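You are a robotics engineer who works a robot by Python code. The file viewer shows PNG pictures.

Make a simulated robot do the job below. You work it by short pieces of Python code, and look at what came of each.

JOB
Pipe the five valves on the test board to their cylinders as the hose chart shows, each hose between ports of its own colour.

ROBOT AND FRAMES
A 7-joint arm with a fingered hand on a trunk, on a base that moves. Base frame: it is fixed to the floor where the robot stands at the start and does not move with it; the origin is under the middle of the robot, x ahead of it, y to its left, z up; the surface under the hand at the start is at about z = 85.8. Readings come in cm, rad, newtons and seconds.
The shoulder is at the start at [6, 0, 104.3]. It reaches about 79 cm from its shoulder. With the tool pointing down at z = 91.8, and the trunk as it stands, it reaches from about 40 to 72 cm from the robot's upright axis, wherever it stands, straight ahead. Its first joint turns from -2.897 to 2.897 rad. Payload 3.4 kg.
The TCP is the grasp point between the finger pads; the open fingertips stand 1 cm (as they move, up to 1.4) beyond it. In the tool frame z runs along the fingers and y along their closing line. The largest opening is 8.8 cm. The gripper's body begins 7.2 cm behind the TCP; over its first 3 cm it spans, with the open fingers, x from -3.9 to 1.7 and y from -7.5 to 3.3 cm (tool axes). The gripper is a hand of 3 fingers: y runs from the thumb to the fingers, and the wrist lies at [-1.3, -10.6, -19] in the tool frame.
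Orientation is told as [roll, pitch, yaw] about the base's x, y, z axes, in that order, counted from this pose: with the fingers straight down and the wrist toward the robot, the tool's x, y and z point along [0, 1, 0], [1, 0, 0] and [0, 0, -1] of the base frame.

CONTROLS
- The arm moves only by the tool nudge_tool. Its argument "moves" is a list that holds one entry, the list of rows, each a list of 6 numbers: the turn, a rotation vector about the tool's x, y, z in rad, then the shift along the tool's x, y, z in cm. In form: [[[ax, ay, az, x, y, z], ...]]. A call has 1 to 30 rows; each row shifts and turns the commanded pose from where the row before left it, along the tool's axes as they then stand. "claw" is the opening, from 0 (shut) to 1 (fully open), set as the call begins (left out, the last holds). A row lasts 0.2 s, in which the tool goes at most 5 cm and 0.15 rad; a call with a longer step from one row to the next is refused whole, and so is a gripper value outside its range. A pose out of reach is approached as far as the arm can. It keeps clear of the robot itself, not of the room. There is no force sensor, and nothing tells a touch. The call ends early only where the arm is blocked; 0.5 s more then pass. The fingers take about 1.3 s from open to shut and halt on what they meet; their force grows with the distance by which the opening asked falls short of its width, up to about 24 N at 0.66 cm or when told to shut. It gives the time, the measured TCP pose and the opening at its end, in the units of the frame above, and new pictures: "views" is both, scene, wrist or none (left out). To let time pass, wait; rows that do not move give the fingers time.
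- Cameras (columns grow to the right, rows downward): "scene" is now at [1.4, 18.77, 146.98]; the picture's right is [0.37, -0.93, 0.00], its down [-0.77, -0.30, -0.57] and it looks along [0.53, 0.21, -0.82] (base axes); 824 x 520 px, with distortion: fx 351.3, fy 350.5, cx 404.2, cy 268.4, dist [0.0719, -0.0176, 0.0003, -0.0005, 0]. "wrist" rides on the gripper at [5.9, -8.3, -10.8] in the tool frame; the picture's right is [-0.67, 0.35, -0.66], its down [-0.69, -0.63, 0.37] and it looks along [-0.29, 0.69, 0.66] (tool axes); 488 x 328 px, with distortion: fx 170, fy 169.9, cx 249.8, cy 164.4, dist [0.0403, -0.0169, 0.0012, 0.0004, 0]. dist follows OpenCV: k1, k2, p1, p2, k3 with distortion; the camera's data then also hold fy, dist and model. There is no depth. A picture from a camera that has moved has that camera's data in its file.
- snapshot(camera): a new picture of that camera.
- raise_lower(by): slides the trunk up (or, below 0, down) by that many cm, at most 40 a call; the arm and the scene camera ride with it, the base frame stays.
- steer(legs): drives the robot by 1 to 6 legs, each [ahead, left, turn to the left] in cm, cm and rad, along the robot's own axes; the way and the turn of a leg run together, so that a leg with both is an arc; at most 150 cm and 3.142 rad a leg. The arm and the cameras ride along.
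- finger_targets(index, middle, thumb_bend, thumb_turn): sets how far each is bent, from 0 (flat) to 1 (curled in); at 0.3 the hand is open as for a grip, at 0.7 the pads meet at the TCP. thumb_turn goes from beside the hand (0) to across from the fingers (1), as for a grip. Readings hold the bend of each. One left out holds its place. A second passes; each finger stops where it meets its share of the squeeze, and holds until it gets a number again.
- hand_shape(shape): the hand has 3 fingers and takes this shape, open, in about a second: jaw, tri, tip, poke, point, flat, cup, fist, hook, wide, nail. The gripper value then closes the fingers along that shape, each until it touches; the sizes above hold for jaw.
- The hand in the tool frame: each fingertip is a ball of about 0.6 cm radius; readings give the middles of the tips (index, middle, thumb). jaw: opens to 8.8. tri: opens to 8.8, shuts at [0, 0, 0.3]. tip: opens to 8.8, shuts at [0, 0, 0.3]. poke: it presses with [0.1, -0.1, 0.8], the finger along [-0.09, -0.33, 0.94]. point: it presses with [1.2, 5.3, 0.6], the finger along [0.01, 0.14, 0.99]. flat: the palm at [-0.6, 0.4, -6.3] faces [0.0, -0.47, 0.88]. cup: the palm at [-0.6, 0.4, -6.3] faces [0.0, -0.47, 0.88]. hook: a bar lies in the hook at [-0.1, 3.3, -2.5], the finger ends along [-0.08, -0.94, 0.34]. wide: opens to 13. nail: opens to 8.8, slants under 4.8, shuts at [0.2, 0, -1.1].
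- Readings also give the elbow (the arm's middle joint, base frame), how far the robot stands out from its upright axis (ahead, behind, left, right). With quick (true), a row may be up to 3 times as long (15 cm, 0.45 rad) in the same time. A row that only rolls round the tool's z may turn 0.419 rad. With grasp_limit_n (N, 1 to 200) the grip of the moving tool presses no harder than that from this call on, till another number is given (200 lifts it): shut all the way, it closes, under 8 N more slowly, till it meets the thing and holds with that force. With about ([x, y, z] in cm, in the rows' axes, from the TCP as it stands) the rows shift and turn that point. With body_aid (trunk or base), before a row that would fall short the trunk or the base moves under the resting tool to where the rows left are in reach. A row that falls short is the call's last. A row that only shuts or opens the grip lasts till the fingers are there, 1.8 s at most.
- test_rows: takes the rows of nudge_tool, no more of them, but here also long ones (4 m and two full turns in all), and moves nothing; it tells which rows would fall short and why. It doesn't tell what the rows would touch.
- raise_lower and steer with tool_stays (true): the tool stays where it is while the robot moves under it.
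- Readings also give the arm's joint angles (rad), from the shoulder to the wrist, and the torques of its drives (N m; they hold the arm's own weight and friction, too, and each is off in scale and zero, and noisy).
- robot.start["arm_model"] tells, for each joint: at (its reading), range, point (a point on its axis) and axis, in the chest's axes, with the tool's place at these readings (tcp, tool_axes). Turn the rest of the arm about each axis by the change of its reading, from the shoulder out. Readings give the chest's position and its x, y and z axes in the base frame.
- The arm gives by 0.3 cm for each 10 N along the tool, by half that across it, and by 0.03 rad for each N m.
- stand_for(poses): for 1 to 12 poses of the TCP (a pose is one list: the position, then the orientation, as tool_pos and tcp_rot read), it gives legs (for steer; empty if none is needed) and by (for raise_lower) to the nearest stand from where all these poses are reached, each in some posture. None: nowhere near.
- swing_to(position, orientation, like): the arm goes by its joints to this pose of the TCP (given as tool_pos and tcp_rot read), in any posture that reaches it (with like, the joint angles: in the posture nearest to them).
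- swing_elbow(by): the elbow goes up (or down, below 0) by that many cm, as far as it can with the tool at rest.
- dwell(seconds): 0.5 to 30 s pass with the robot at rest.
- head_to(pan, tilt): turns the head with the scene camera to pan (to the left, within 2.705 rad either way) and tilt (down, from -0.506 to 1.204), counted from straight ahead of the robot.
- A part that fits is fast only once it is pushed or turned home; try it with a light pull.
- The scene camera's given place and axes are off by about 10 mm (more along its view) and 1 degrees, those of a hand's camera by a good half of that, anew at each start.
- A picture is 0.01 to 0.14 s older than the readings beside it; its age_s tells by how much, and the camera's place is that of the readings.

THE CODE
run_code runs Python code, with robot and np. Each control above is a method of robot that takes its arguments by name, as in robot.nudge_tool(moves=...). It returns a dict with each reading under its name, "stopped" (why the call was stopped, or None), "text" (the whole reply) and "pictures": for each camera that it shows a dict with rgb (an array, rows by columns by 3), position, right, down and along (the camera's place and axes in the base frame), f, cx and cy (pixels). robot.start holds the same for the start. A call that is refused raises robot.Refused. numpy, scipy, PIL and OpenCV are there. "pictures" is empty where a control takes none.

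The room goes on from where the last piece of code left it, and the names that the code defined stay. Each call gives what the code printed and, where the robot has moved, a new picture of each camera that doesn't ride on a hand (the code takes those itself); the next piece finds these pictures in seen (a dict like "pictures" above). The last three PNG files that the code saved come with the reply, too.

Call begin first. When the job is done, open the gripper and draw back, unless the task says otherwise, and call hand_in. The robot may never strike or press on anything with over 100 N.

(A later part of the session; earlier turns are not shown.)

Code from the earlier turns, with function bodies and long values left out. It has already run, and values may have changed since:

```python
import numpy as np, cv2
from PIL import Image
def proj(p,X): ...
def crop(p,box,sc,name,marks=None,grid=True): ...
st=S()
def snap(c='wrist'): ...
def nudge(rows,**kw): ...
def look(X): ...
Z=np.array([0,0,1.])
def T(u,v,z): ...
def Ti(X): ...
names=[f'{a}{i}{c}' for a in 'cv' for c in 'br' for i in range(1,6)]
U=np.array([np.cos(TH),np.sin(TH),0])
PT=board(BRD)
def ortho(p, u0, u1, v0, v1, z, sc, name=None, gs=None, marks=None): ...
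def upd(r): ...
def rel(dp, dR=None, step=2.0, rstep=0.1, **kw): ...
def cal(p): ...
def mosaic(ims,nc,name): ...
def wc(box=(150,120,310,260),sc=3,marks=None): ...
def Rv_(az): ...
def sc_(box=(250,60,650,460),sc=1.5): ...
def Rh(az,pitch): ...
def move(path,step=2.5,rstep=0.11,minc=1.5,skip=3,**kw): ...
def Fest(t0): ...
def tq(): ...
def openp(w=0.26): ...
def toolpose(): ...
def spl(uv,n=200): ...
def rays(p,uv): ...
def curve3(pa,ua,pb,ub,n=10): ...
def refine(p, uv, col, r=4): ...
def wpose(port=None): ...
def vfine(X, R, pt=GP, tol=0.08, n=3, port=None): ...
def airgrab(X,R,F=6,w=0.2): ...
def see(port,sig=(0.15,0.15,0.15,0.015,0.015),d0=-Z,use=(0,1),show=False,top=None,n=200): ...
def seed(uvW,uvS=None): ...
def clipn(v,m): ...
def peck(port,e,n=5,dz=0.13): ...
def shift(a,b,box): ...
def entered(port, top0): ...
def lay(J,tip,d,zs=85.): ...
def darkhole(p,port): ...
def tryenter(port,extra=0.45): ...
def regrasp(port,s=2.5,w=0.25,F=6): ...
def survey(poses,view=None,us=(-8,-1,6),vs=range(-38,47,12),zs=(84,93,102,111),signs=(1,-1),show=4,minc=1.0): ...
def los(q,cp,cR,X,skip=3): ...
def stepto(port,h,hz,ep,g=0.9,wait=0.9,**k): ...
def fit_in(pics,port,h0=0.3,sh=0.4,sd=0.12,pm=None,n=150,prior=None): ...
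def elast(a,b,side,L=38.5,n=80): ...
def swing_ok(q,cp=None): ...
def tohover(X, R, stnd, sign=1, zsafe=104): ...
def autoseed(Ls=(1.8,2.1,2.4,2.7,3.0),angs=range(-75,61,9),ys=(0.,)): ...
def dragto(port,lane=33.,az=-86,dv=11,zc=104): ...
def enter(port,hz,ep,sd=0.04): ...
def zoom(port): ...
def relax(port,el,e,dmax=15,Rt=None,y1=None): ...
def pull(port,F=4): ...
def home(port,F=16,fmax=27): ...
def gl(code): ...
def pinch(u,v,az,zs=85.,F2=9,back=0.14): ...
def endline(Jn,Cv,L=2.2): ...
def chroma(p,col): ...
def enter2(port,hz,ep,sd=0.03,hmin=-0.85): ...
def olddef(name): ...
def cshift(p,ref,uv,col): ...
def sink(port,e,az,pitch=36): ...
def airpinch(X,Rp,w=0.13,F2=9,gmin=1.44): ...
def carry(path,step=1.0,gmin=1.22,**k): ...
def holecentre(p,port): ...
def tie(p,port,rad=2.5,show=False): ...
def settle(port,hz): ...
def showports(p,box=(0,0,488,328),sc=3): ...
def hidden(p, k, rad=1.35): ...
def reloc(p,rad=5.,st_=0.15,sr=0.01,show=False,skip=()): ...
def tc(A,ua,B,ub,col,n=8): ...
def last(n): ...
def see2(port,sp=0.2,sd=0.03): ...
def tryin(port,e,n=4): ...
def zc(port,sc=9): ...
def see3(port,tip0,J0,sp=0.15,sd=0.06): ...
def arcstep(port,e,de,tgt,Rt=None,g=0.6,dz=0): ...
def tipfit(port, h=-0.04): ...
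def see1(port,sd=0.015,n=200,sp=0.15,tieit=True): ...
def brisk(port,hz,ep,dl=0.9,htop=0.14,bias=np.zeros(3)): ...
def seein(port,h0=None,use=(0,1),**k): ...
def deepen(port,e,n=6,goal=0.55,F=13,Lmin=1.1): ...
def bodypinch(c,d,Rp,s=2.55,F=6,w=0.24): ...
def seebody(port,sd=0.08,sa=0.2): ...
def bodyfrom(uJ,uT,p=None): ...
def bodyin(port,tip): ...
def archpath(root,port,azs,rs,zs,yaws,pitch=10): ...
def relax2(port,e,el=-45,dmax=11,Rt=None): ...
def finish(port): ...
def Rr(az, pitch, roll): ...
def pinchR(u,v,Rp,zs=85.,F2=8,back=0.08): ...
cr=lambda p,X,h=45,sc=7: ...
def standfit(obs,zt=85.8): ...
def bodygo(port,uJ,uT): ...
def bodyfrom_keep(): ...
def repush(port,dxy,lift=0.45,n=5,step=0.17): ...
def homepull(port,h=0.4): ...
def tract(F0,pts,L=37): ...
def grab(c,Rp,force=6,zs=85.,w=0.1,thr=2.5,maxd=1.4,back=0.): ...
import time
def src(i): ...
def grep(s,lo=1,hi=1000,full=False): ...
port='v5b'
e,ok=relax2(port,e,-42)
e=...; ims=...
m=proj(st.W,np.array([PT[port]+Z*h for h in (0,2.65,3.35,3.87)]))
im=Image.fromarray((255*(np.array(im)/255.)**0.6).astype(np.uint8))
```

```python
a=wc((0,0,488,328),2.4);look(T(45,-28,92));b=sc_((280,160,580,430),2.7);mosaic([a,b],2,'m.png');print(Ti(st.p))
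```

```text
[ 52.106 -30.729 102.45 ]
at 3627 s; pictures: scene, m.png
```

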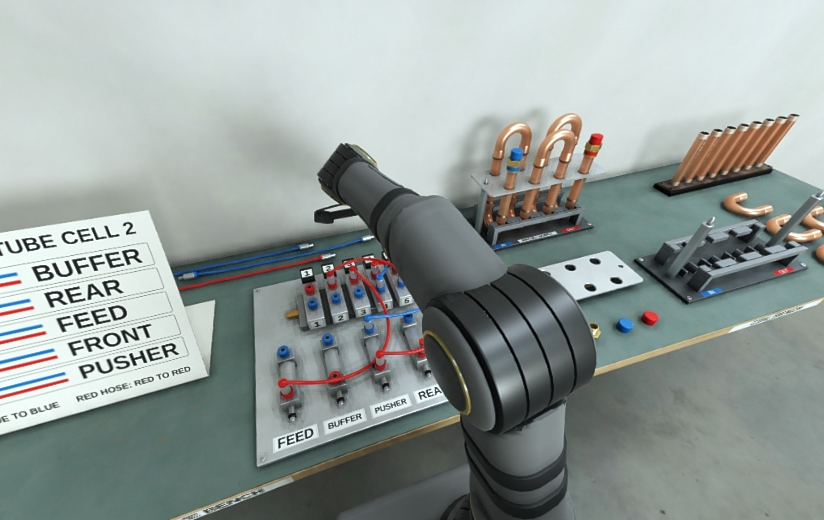

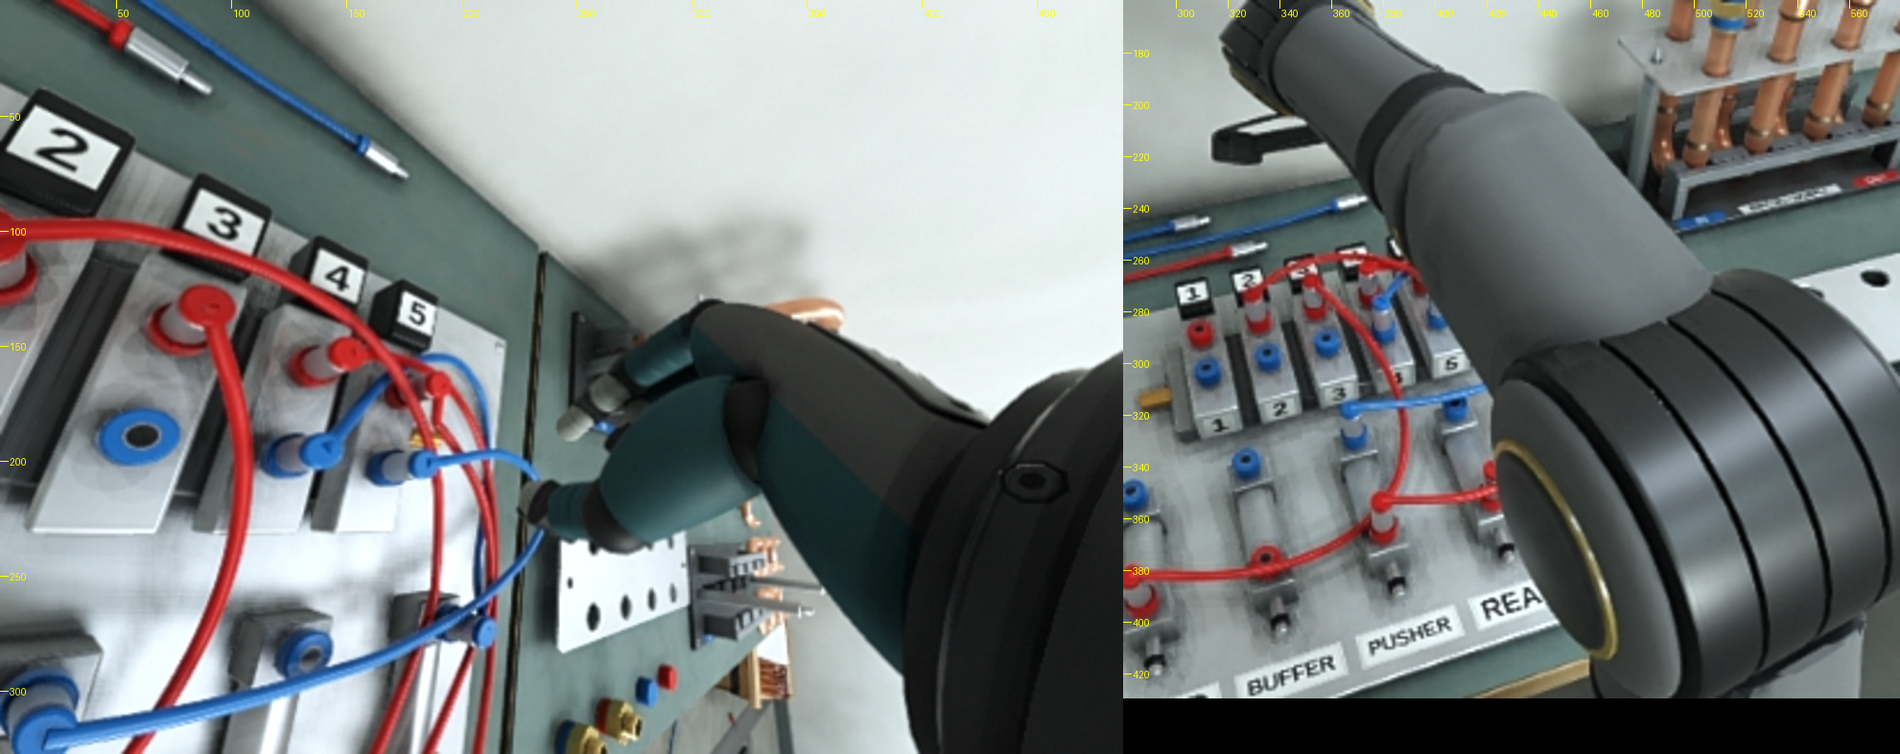

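```python
move([(T(52,-30.7,107),st.R),(T(50,-33,108),Rh(80,5))],minc=0.5);wpose();A=st.W;a=ortho(A,30,62,-48,-8,92,25,None,gs=4,marks=np.array([PT[k] for k in names]))
move([(T(52,-37,104),Rh(85,0))],minc=0.5);wpose();B=st.W;b=ortho(B,30,62,-48,-8,92,25,None,gs=4,marks=np.array([PT[k] for k in names]))
mosaic([a,b],2,'m.png');mosaic([cr(A,PT['c4b'],60,6),cr(B,PT['c4b'],60,6)],2,'a.png')
```

```text
at 3631 s; pictures: scene, m.png, a.png
```

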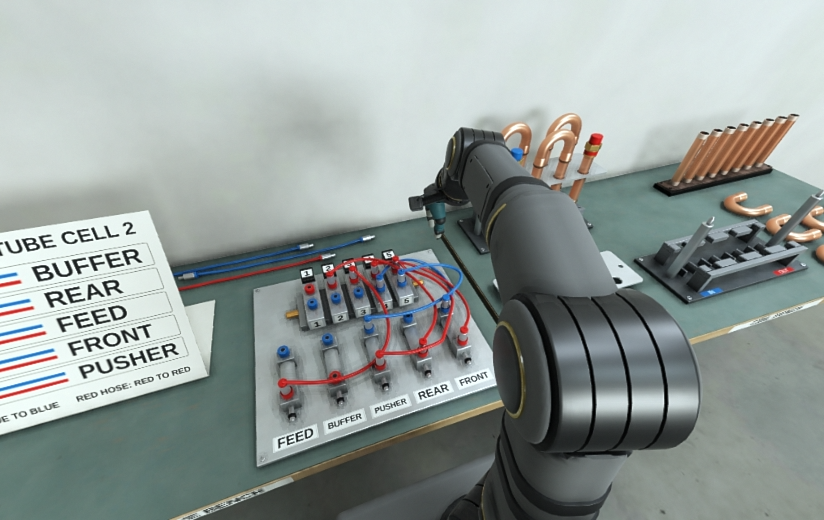

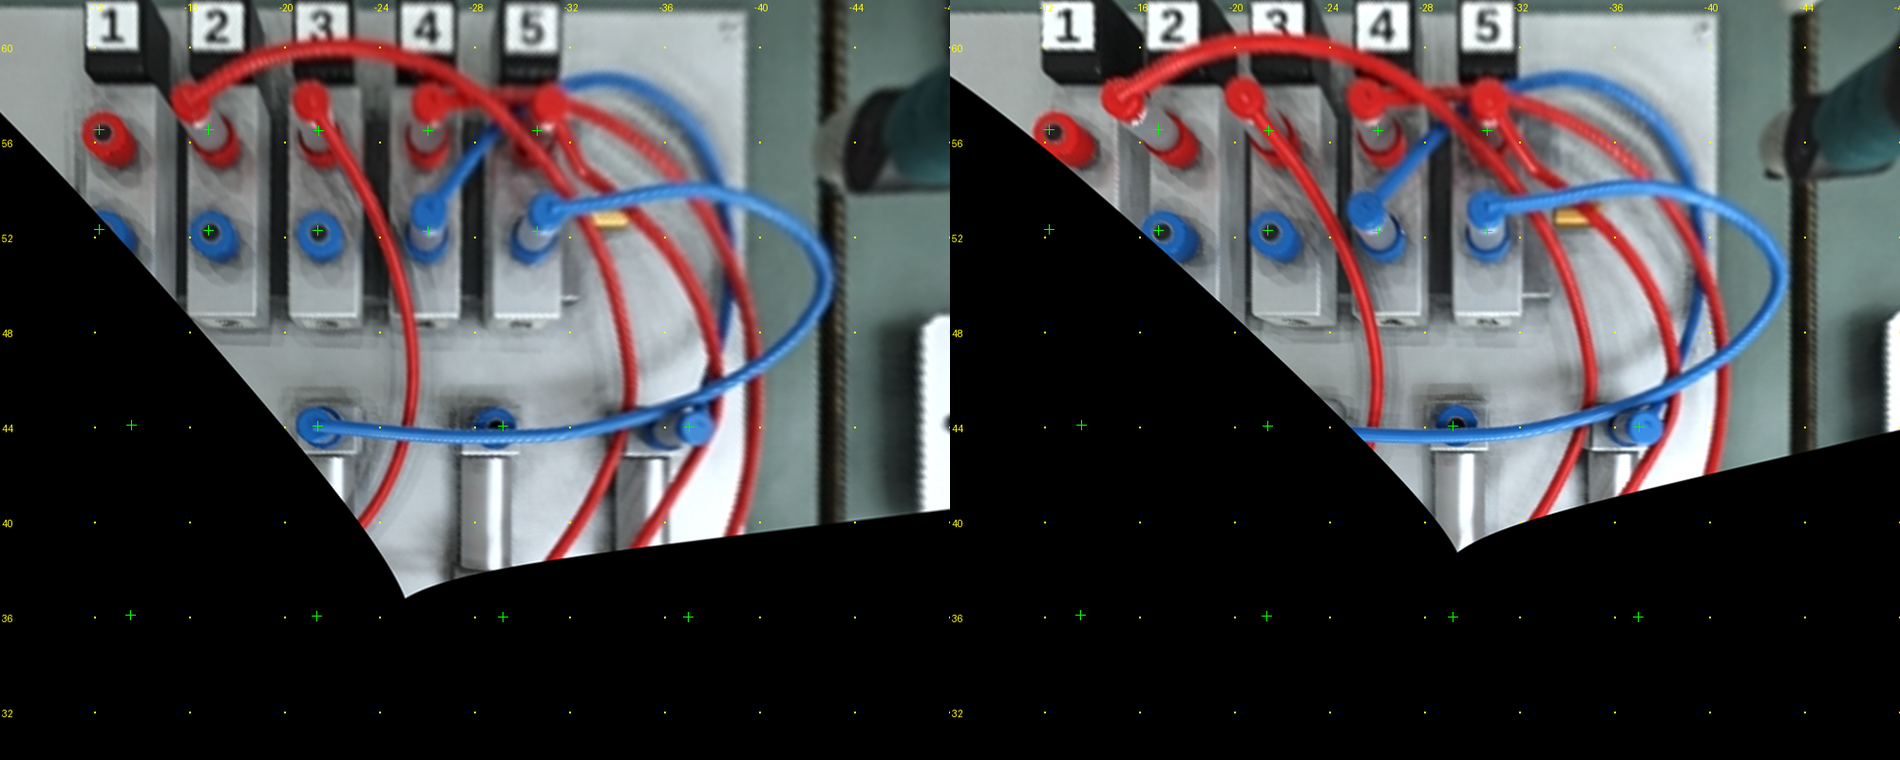

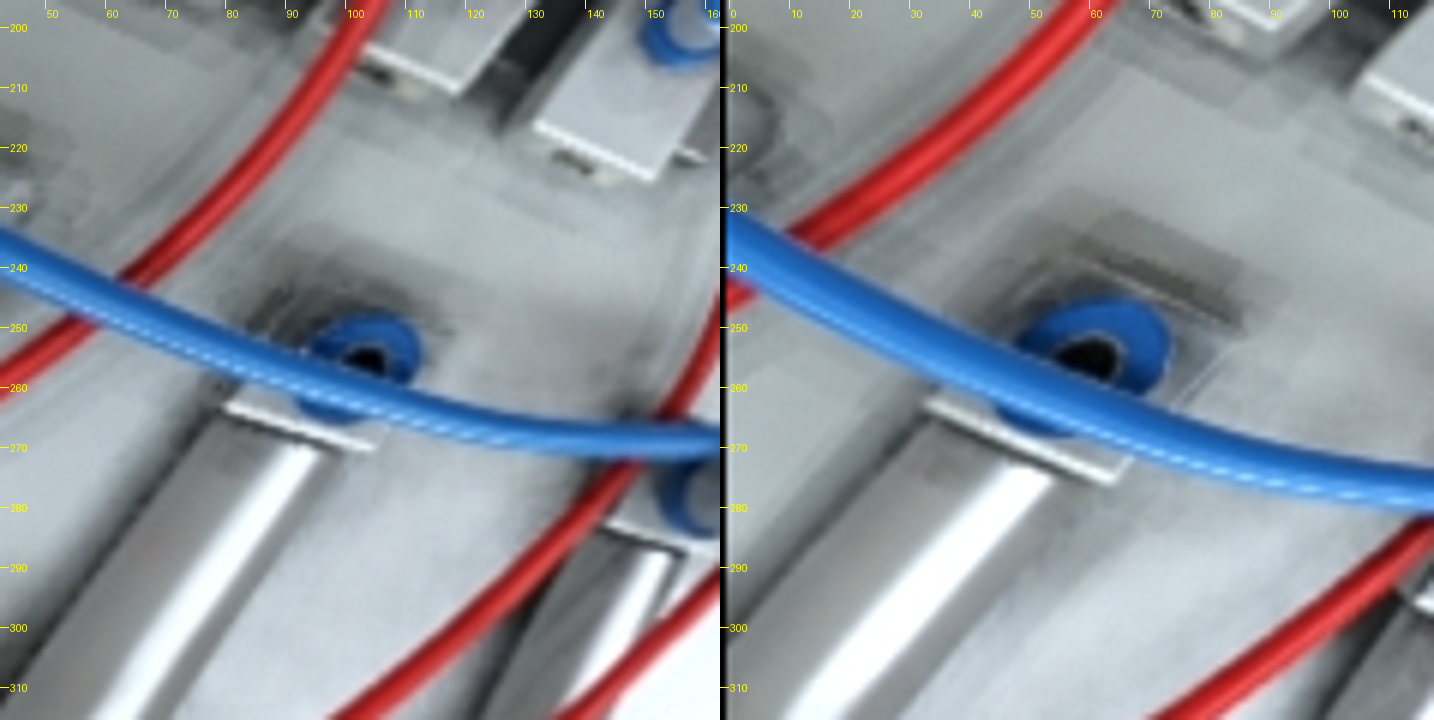

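```python
last('curve3');last('refine')
S=reloc(cal(snap('scene')),2.,0.1,0.003)
pa=[(44.1,-21.6),(43.7,-25),(43.6,-29),(43.9,-33),(45,-37),(46.8,-40.3),(48.6,-42.1),(50.5,-42.7),(52.3,-41.7),(53.6,-39.6),(54,-37),(53.6,-34),(53.2,-31.6)]
ua=[tuple(proj(A,T(u,v,92))) for u,v in pa]
mosaic([crop(S,(350,240,480,340),9,None)],1,'m.png')
ra=refine(A,ua,'b')
```

```text
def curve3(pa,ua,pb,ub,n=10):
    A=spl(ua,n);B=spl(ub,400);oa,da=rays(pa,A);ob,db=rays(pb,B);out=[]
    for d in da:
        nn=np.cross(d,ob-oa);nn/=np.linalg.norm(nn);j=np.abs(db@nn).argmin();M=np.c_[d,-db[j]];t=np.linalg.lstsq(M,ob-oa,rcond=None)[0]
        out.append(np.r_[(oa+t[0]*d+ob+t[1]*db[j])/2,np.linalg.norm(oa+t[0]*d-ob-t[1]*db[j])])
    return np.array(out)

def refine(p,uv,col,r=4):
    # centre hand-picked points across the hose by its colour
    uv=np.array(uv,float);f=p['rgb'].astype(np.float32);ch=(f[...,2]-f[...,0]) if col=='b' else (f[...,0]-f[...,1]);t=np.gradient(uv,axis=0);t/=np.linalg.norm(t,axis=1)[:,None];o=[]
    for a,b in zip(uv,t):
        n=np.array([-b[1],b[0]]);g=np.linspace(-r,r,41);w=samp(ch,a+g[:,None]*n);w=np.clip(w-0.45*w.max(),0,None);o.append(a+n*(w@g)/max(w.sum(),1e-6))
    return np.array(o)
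at 3631 s; pictures: m.png
```

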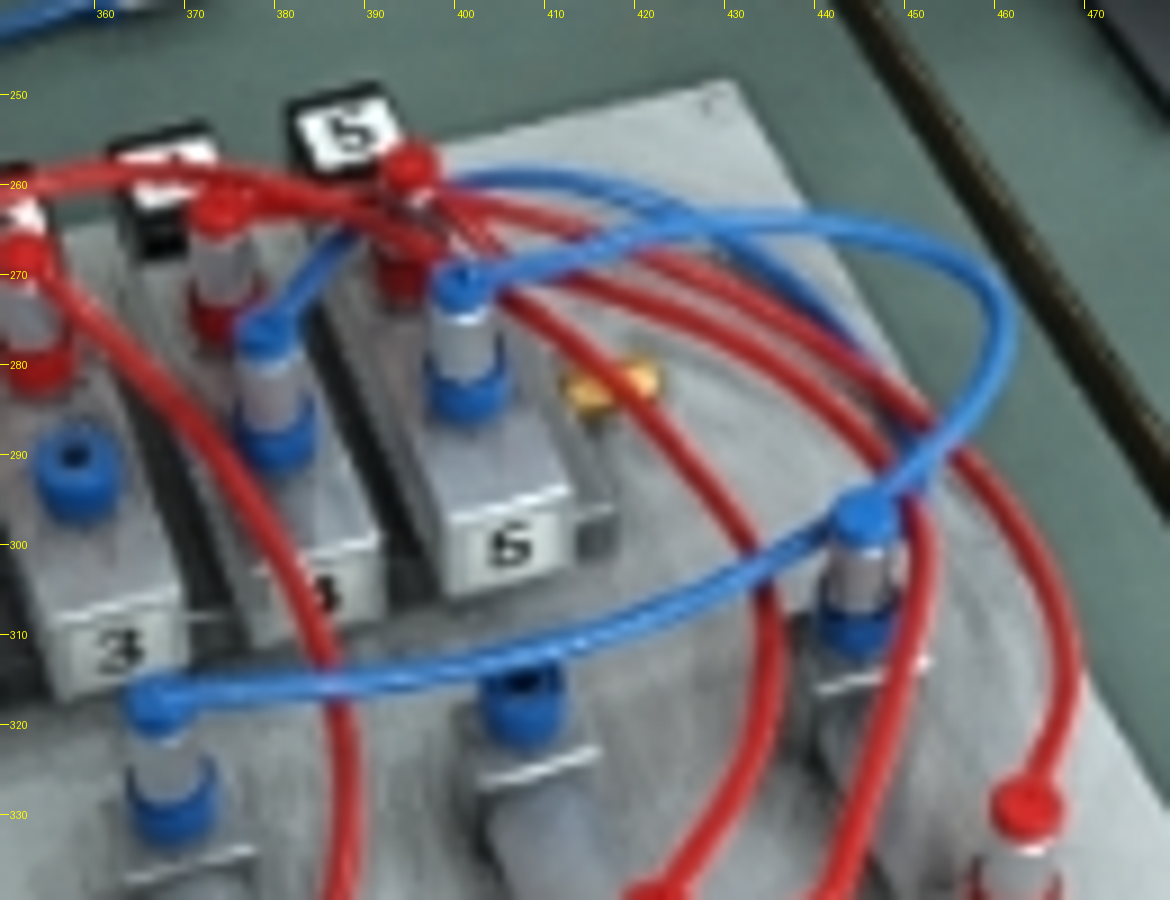

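```python
us=[(369,316.5),(385,315.3),(400,313),(415,309.7),(430,304.5),(440,299.6),(451,291.3),(457,285),(460.8,276),(458,269.5),(450,265.8),(438,264.2),(423,265.3),(412,268),(404,270)]
Cv=curve3(A,ra,S,refine(S,us,'b',2),16);print(np.c_[Ti(Cv[:,:3]),Cv[:,3]].round(2))
```

```text
[[ 44.04 -21.73  92.87   0.03]
 [ 43.92 -23.13  92.56   0.01]
 [ 43.77 -24.68  92.32   0.04]
 [ 43.64 -26.3   92.12   0.03]
 [ 43.57 -28.07  91.95   0.01]
 [ 43.61 -29.97  91.8    0.02]
 [ 43.48 -29.01 103.18   0.01]
 [ 44.14 -34.14  91.77   0.01]
 [ 44.02 -31.72 102.96   0.02]
 [ 45.79 -38.92  91.74   0.02]
 [ 46.19 -36.52  99.6    0.  ]
 [ 50.16 -43.06  91.46   0.01]
 [ 55.84 -46.69  83.01   0.  ]
 [ 62.42 -48.19  71.16   0.02]
 [ 63.84 -43.74  66.6    0.05]
 [ 62.52 -37.76  67.19   0.04]]
at 3631 s; pictures: none, as the robot has not moved
```

```python
move([(T(43.75,-32,99),Rv_(88))],minc=0)
ok=airpinch(T(43.75,-32.0,91.68),Rv_(88),gmin=1.34,F2=6);print(ok,st.r['fingertips'],Ti(st.p))
ims.append(wc((100,90,400,328),2.1));mosaic(ims,3,'m.png')
```

```text
[ 0.02 -0.02  0.09] ['c2b', 'v2b', 'v3b', 'c4b']
gap 1.40 [[0.13, 0.79, 0.47], [-0.75, -0.34, -4.77], [-0.01, -0.61, 0.41]]
1.4 1.4 1.4
True [[0.13, 0.79, 0.47], [-0.66, -0.26, -4.88], [-0.01, -0.61, 0.41]] [ 43.768 -32.086  94.7  ]
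at 3644 s; pictures: scene, m.png
```

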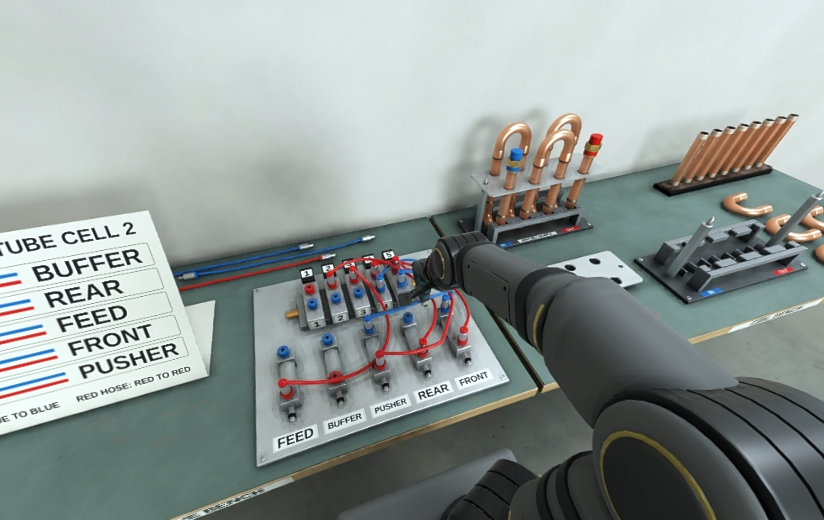

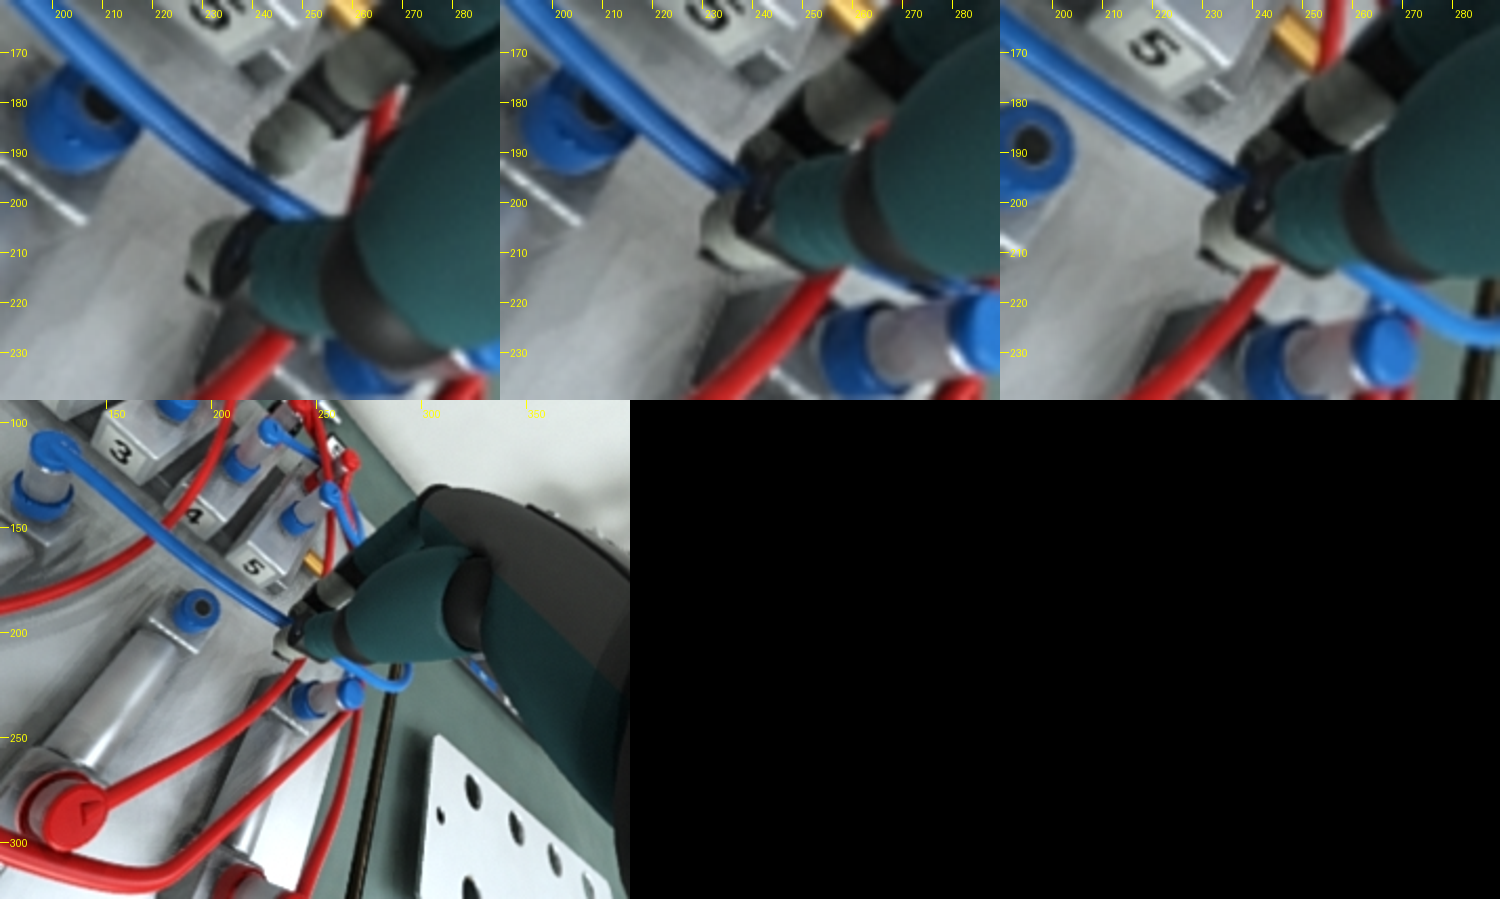

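```python
ims[:]=[]
ok=carry([(T(41.5,-31.4,95.9),Rv_(76)),(T(39,-30.4,95.6),Rv_(62)),(T(38.9,-30.5,94.5),Rv_(62))],step=0.6,minc=-3,gmin=1.25);ims.append(wc((100,90,400,328),2.1))
openp(0.2);ims.append(wc((100,90,400,328),2.1));move([(st.p+Z*5,st.R)],minc=-3,step=1);ims.append(wc((100,90,400,328),2.1))
move([(T(46,-35,108),Rh(80,5))],minc=0.5);wpose();A=st.W;ims.append(ortho(A,30,62,-48,-8,92,22,None,gs=4,marks=np.array([PT[k] for k in names])));ims.append(sc_((330,230,510,390),4.4))
mosaic(ims,3,'m.png')
```

```text
1.40 1.40 1.40
at 3653 s; pictures: scene, m.png
```

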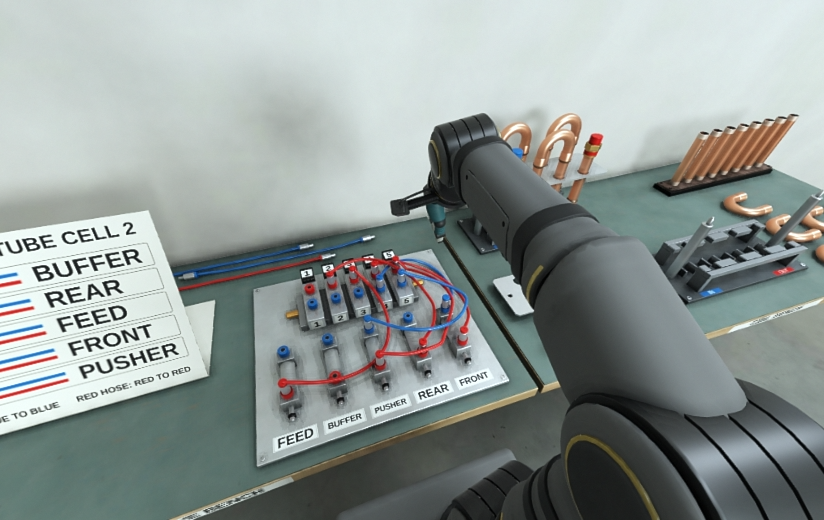

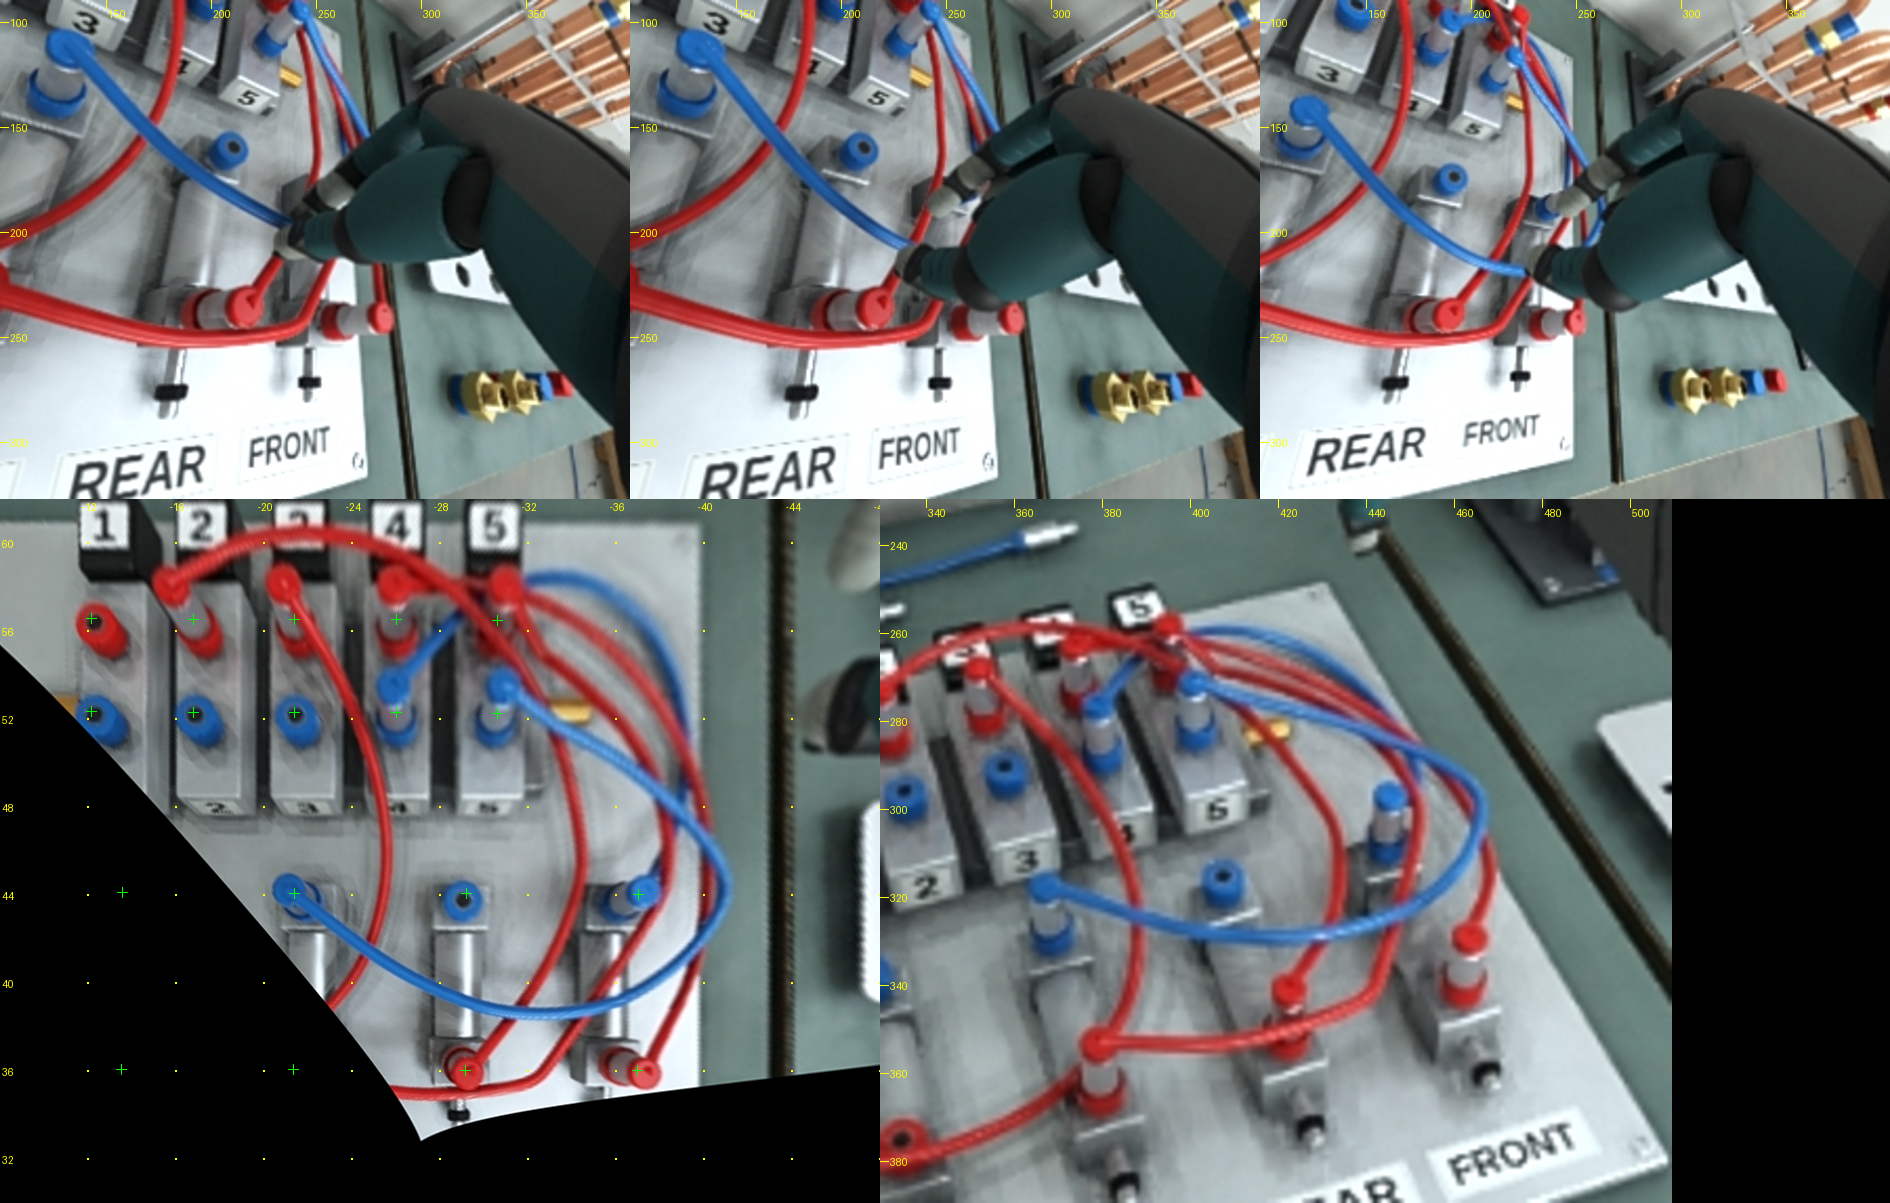

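```python
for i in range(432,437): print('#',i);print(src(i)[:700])
tohover(T(38,57.2,91.5),Rv_(180),(-13,10,106));wpose();ortho(st.W,27,45,51,63,85.6,45,'a.png');look(T(40,35,86));print(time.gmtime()[3:5])
```

```text
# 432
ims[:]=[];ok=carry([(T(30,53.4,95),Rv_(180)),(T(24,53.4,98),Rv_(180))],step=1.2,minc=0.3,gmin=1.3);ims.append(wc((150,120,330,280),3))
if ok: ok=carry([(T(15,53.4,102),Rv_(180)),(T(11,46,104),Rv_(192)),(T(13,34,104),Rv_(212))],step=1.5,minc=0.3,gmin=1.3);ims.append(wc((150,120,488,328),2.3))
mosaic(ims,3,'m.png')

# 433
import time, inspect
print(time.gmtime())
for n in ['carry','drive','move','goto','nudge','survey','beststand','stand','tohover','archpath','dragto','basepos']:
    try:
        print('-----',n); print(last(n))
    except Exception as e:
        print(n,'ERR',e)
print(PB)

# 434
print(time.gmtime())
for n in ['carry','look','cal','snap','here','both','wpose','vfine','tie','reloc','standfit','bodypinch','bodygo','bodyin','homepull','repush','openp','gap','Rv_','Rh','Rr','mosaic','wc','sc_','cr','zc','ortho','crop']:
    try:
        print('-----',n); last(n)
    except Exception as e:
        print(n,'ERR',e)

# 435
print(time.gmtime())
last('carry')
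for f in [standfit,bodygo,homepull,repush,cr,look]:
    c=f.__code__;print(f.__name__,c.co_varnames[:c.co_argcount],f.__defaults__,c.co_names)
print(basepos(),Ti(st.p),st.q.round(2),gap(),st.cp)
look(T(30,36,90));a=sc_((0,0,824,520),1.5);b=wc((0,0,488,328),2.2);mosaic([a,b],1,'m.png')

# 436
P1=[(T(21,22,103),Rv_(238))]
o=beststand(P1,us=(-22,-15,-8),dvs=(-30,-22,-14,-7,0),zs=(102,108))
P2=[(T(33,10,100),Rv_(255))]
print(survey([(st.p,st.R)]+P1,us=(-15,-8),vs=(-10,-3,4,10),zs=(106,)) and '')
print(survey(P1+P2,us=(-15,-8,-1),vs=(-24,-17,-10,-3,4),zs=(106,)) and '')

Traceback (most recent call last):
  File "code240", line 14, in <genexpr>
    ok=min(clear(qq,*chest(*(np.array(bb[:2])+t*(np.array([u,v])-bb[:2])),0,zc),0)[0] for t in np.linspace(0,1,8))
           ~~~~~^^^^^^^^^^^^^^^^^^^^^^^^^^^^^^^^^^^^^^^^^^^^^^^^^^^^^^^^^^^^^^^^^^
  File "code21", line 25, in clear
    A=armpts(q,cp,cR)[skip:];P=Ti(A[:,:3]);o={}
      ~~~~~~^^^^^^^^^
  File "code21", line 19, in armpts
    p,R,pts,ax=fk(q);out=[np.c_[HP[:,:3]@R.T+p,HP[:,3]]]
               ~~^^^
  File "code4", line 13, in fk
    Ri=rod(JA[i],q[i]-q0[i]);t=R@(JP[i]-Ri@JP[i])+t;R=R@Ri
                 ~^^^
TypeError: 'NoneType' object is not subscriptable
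at 3655 s; pictures: scene
```

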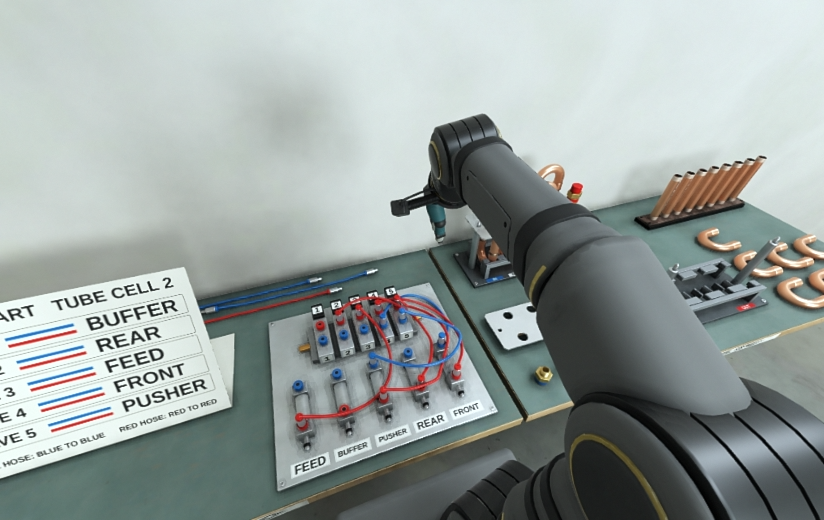

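```python
PA=[(T(38,57.2,91.5),Rv_(180)),(T(38,57.2,85.6),Rv_(180)),(T(33,57.2,95),Rv_(180)),(T(26,57,98),Rv_(180)),(T(16,56,102),Rv_(180)),(T(11,48,104),Rv_(192)),(T(13,34,104),Rv_(212))]
o=survey(PA,us=(-16,-13,-10,-7),vs=(10,14,18,22,26),zs=(100,106),signs=(1,),show=6)
```

```text
1.96 (-16, 22, 106) 1 0.41 0.79 (3.6, 'table', 3) [-0.42 -0.13 -0.27  2.11  0.55  1.46 -2.13] 
    1.95 (-16, 26, 106) 1 0.35 0.83 (3.6, 'table', 3) [-0.34 -0.15 -0.32  2.12  0.5   1.53 -2.22] 
    1.94 (-16, 22, 100) 1 0.35 0.94 (3.6, 'table', 3) [-0.48 -0.19 -0.31  1.96  0.54  1.62 -2.  ] 
    1.94 (-13, 18, 106) 1 0.37 0.72 (3.6, 'table', 3) [-0.59 -0.22 -0.28  2.19  0.58  1.37 -1.98] 
    1.92 (-13, 18, 100) 1 0.44 0.87 (3.6, 'table', 3) [-0.65 -0.27 -0.31  2.04  0.55  1.52 -1.85] 
    1.91 (-10, 14, 100) 1 0.47 0.82 (3.6, 'table', 3) [-0.82 -0.33 -0.29  2.09  0.56  1.41 -1.69]
at 3655 s; pictures: none, as the robot has not moved
```

```python
tohover(T(38,57.2,91.5),Rv_(180),(-15,20,105));wpose();ortho(st.W,27,45,51,63,85.6,45,'a.png');look(T(40,35,86));print(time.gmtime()[3:5])
```

```text
base [-15.573  20.77   -0.001]
swung [-0.5   1.03  0.    0.81  0.65  1.06 -1.32] dq 0.02 (11.6, 'table', 0)
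at [37.9 57.2 91.4] [-0.49  1.06 -0.01  0.76  0.66  1.08 -1.33]
(6, 38)
at 3665 s; pictures: scene, a.png
```

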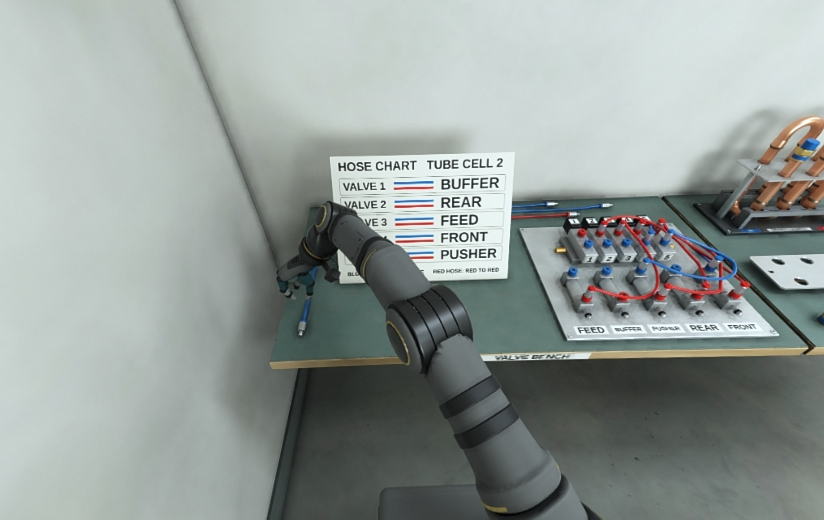

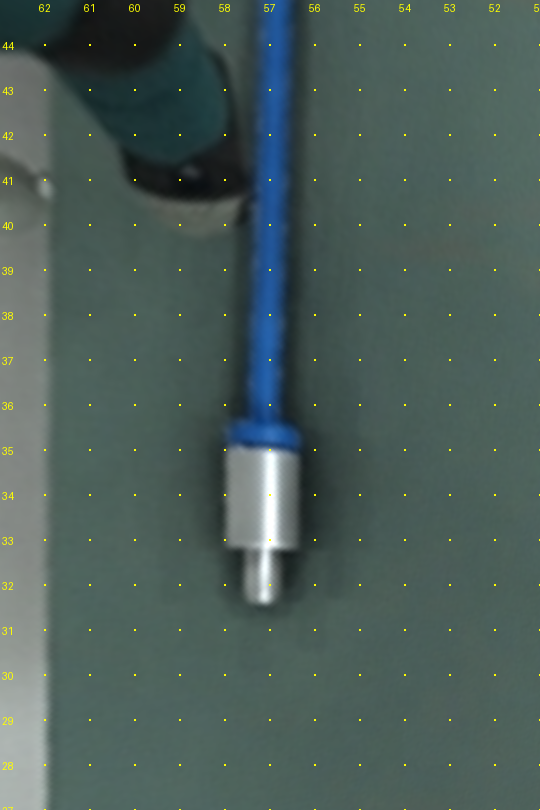

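```python
ok=pinch(37.75,57.05,179,zs=85,back=0.02,F2=8);print(ok,st.r['fingertips'])
```

```text
touch at z 85.72 F 4.2
err [ 0.11 -0.08 -0.12] open 2.27
gap 1.28 [[0.06, 0.81, 0.51], [-0.76, -0.25, -4.84], [0.04, -0.47, 0.37]]
1.41 1.41 1.4700000000000002
True [[0.71, 0.8, 0.54], [-0.76, -0.25, -4.84], [0.44, -0.67, 0.37]]
at 3680 s; pictures: scene, m.png
```

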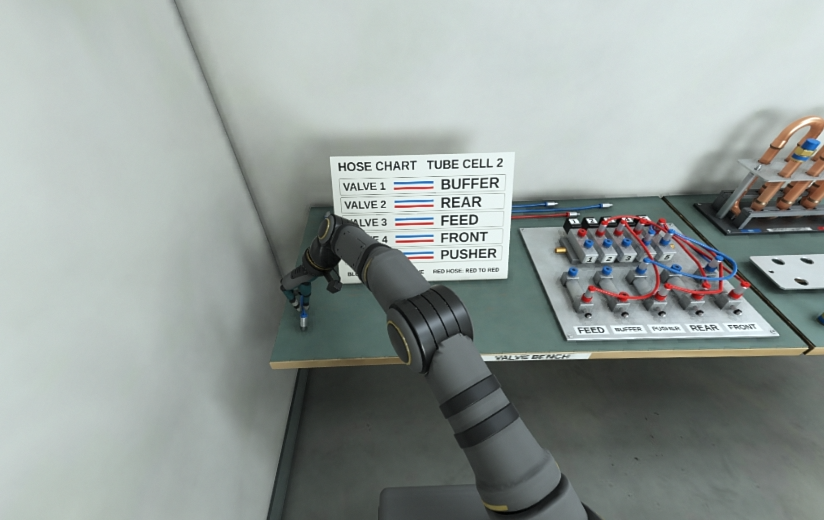

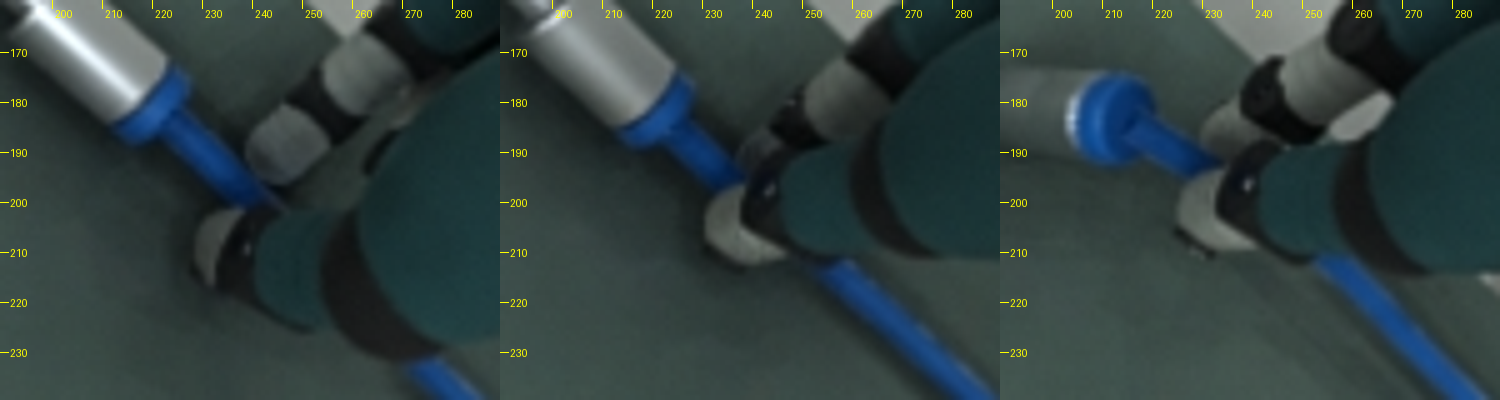

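```python
rel(-Z*2.75,step=0.5);nudge([[0]*6]*3,claw=0.14,grasp_limit_n=200);upd(robot.dwell(seconds=0.5));rel(Z*5.5,step=1);wpose();ortho(st.W,29,42,52,62,85.6,55,'a.png');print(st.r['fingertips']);last('touch');last('close');last('fine')
```

```text
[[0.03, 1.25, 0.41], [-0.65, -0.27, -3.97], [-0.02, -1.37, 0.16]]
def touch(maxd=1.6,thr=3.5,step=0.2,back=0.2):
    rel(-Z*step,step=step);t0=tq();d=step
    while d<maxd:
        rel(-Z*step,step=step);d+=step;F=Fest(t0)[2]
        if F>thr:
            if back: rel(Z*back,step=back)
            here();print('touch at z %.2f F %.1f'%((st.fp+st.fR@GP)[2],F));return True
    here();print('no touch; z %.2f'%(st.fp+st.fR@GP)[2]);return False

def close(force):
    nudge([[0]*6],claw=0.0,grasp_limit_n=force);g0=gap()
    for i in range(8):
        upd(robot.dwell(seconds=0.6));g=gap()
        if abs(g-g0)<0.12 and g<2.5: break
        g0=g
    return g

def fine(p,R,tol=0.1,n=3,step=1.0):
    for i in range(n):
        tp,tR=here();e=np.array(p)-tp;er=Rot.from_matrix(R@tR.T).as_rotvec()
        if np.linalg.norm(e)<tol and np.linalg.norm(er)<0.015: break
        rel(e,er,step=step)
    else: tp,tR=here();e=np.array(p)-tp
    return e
at 3686 s; pictures: scene, a.png
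```

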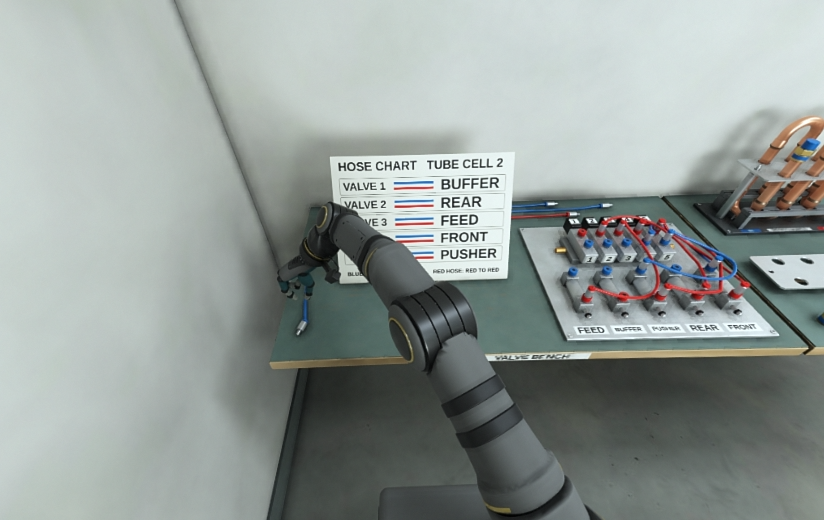

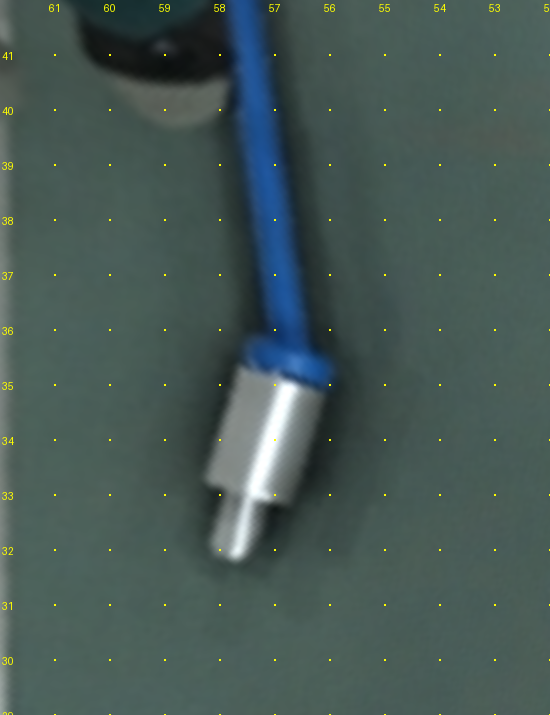

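```python
ok=pinch(37.7,56.98,188,zs=85,back=0.0,F2=7);print(ok,st.r['fingertips'])
```

```text
touch at z 85.68 F 3.6
err [-0.11 -0.09 -0.08] open 2.15
gap 1.41 [[0.07, 0.63, 0.42], [-0.68, -0.37, -4.82], [-0.06, -0.78, 0.4]]
1.4100000000000001 1.4100000000000001 1.26
True [[0.44, 0.5, 0.34], [-0.69, -0.15, -4.91], [0.26, -0.76, 0.36]]
at 3701 s; pictures: scene, m.png
```

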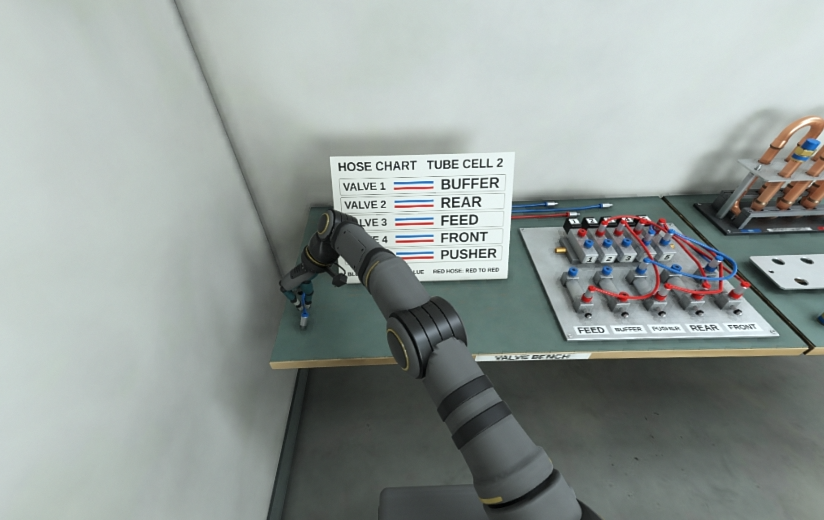

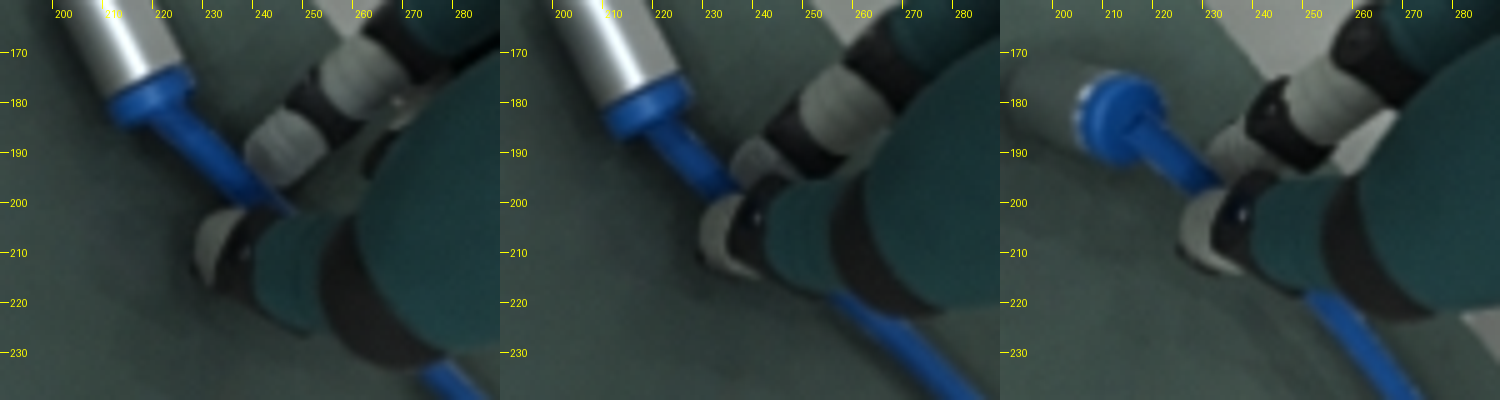

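```python
rel(-Z*2.75,step=0.5);nudge([[0]*6]*3,claw=0.14,grasp_limit_n=200);upd(robot.dwell(seconds=0.5));rel(Z*3,step=1);rel(Z*2.5-U*3,step=1);wpose();ortho(st.W,29,42,52,62,85.75,55,'a.png');print(st.r['fingertips'])
```

```text
[[0.0, 1.17, 0.27], [-0.73, -0.25, -3.91], [-0.02, -1.33, 0.19]]
at 3708 s; pictures: scene, a.png
```

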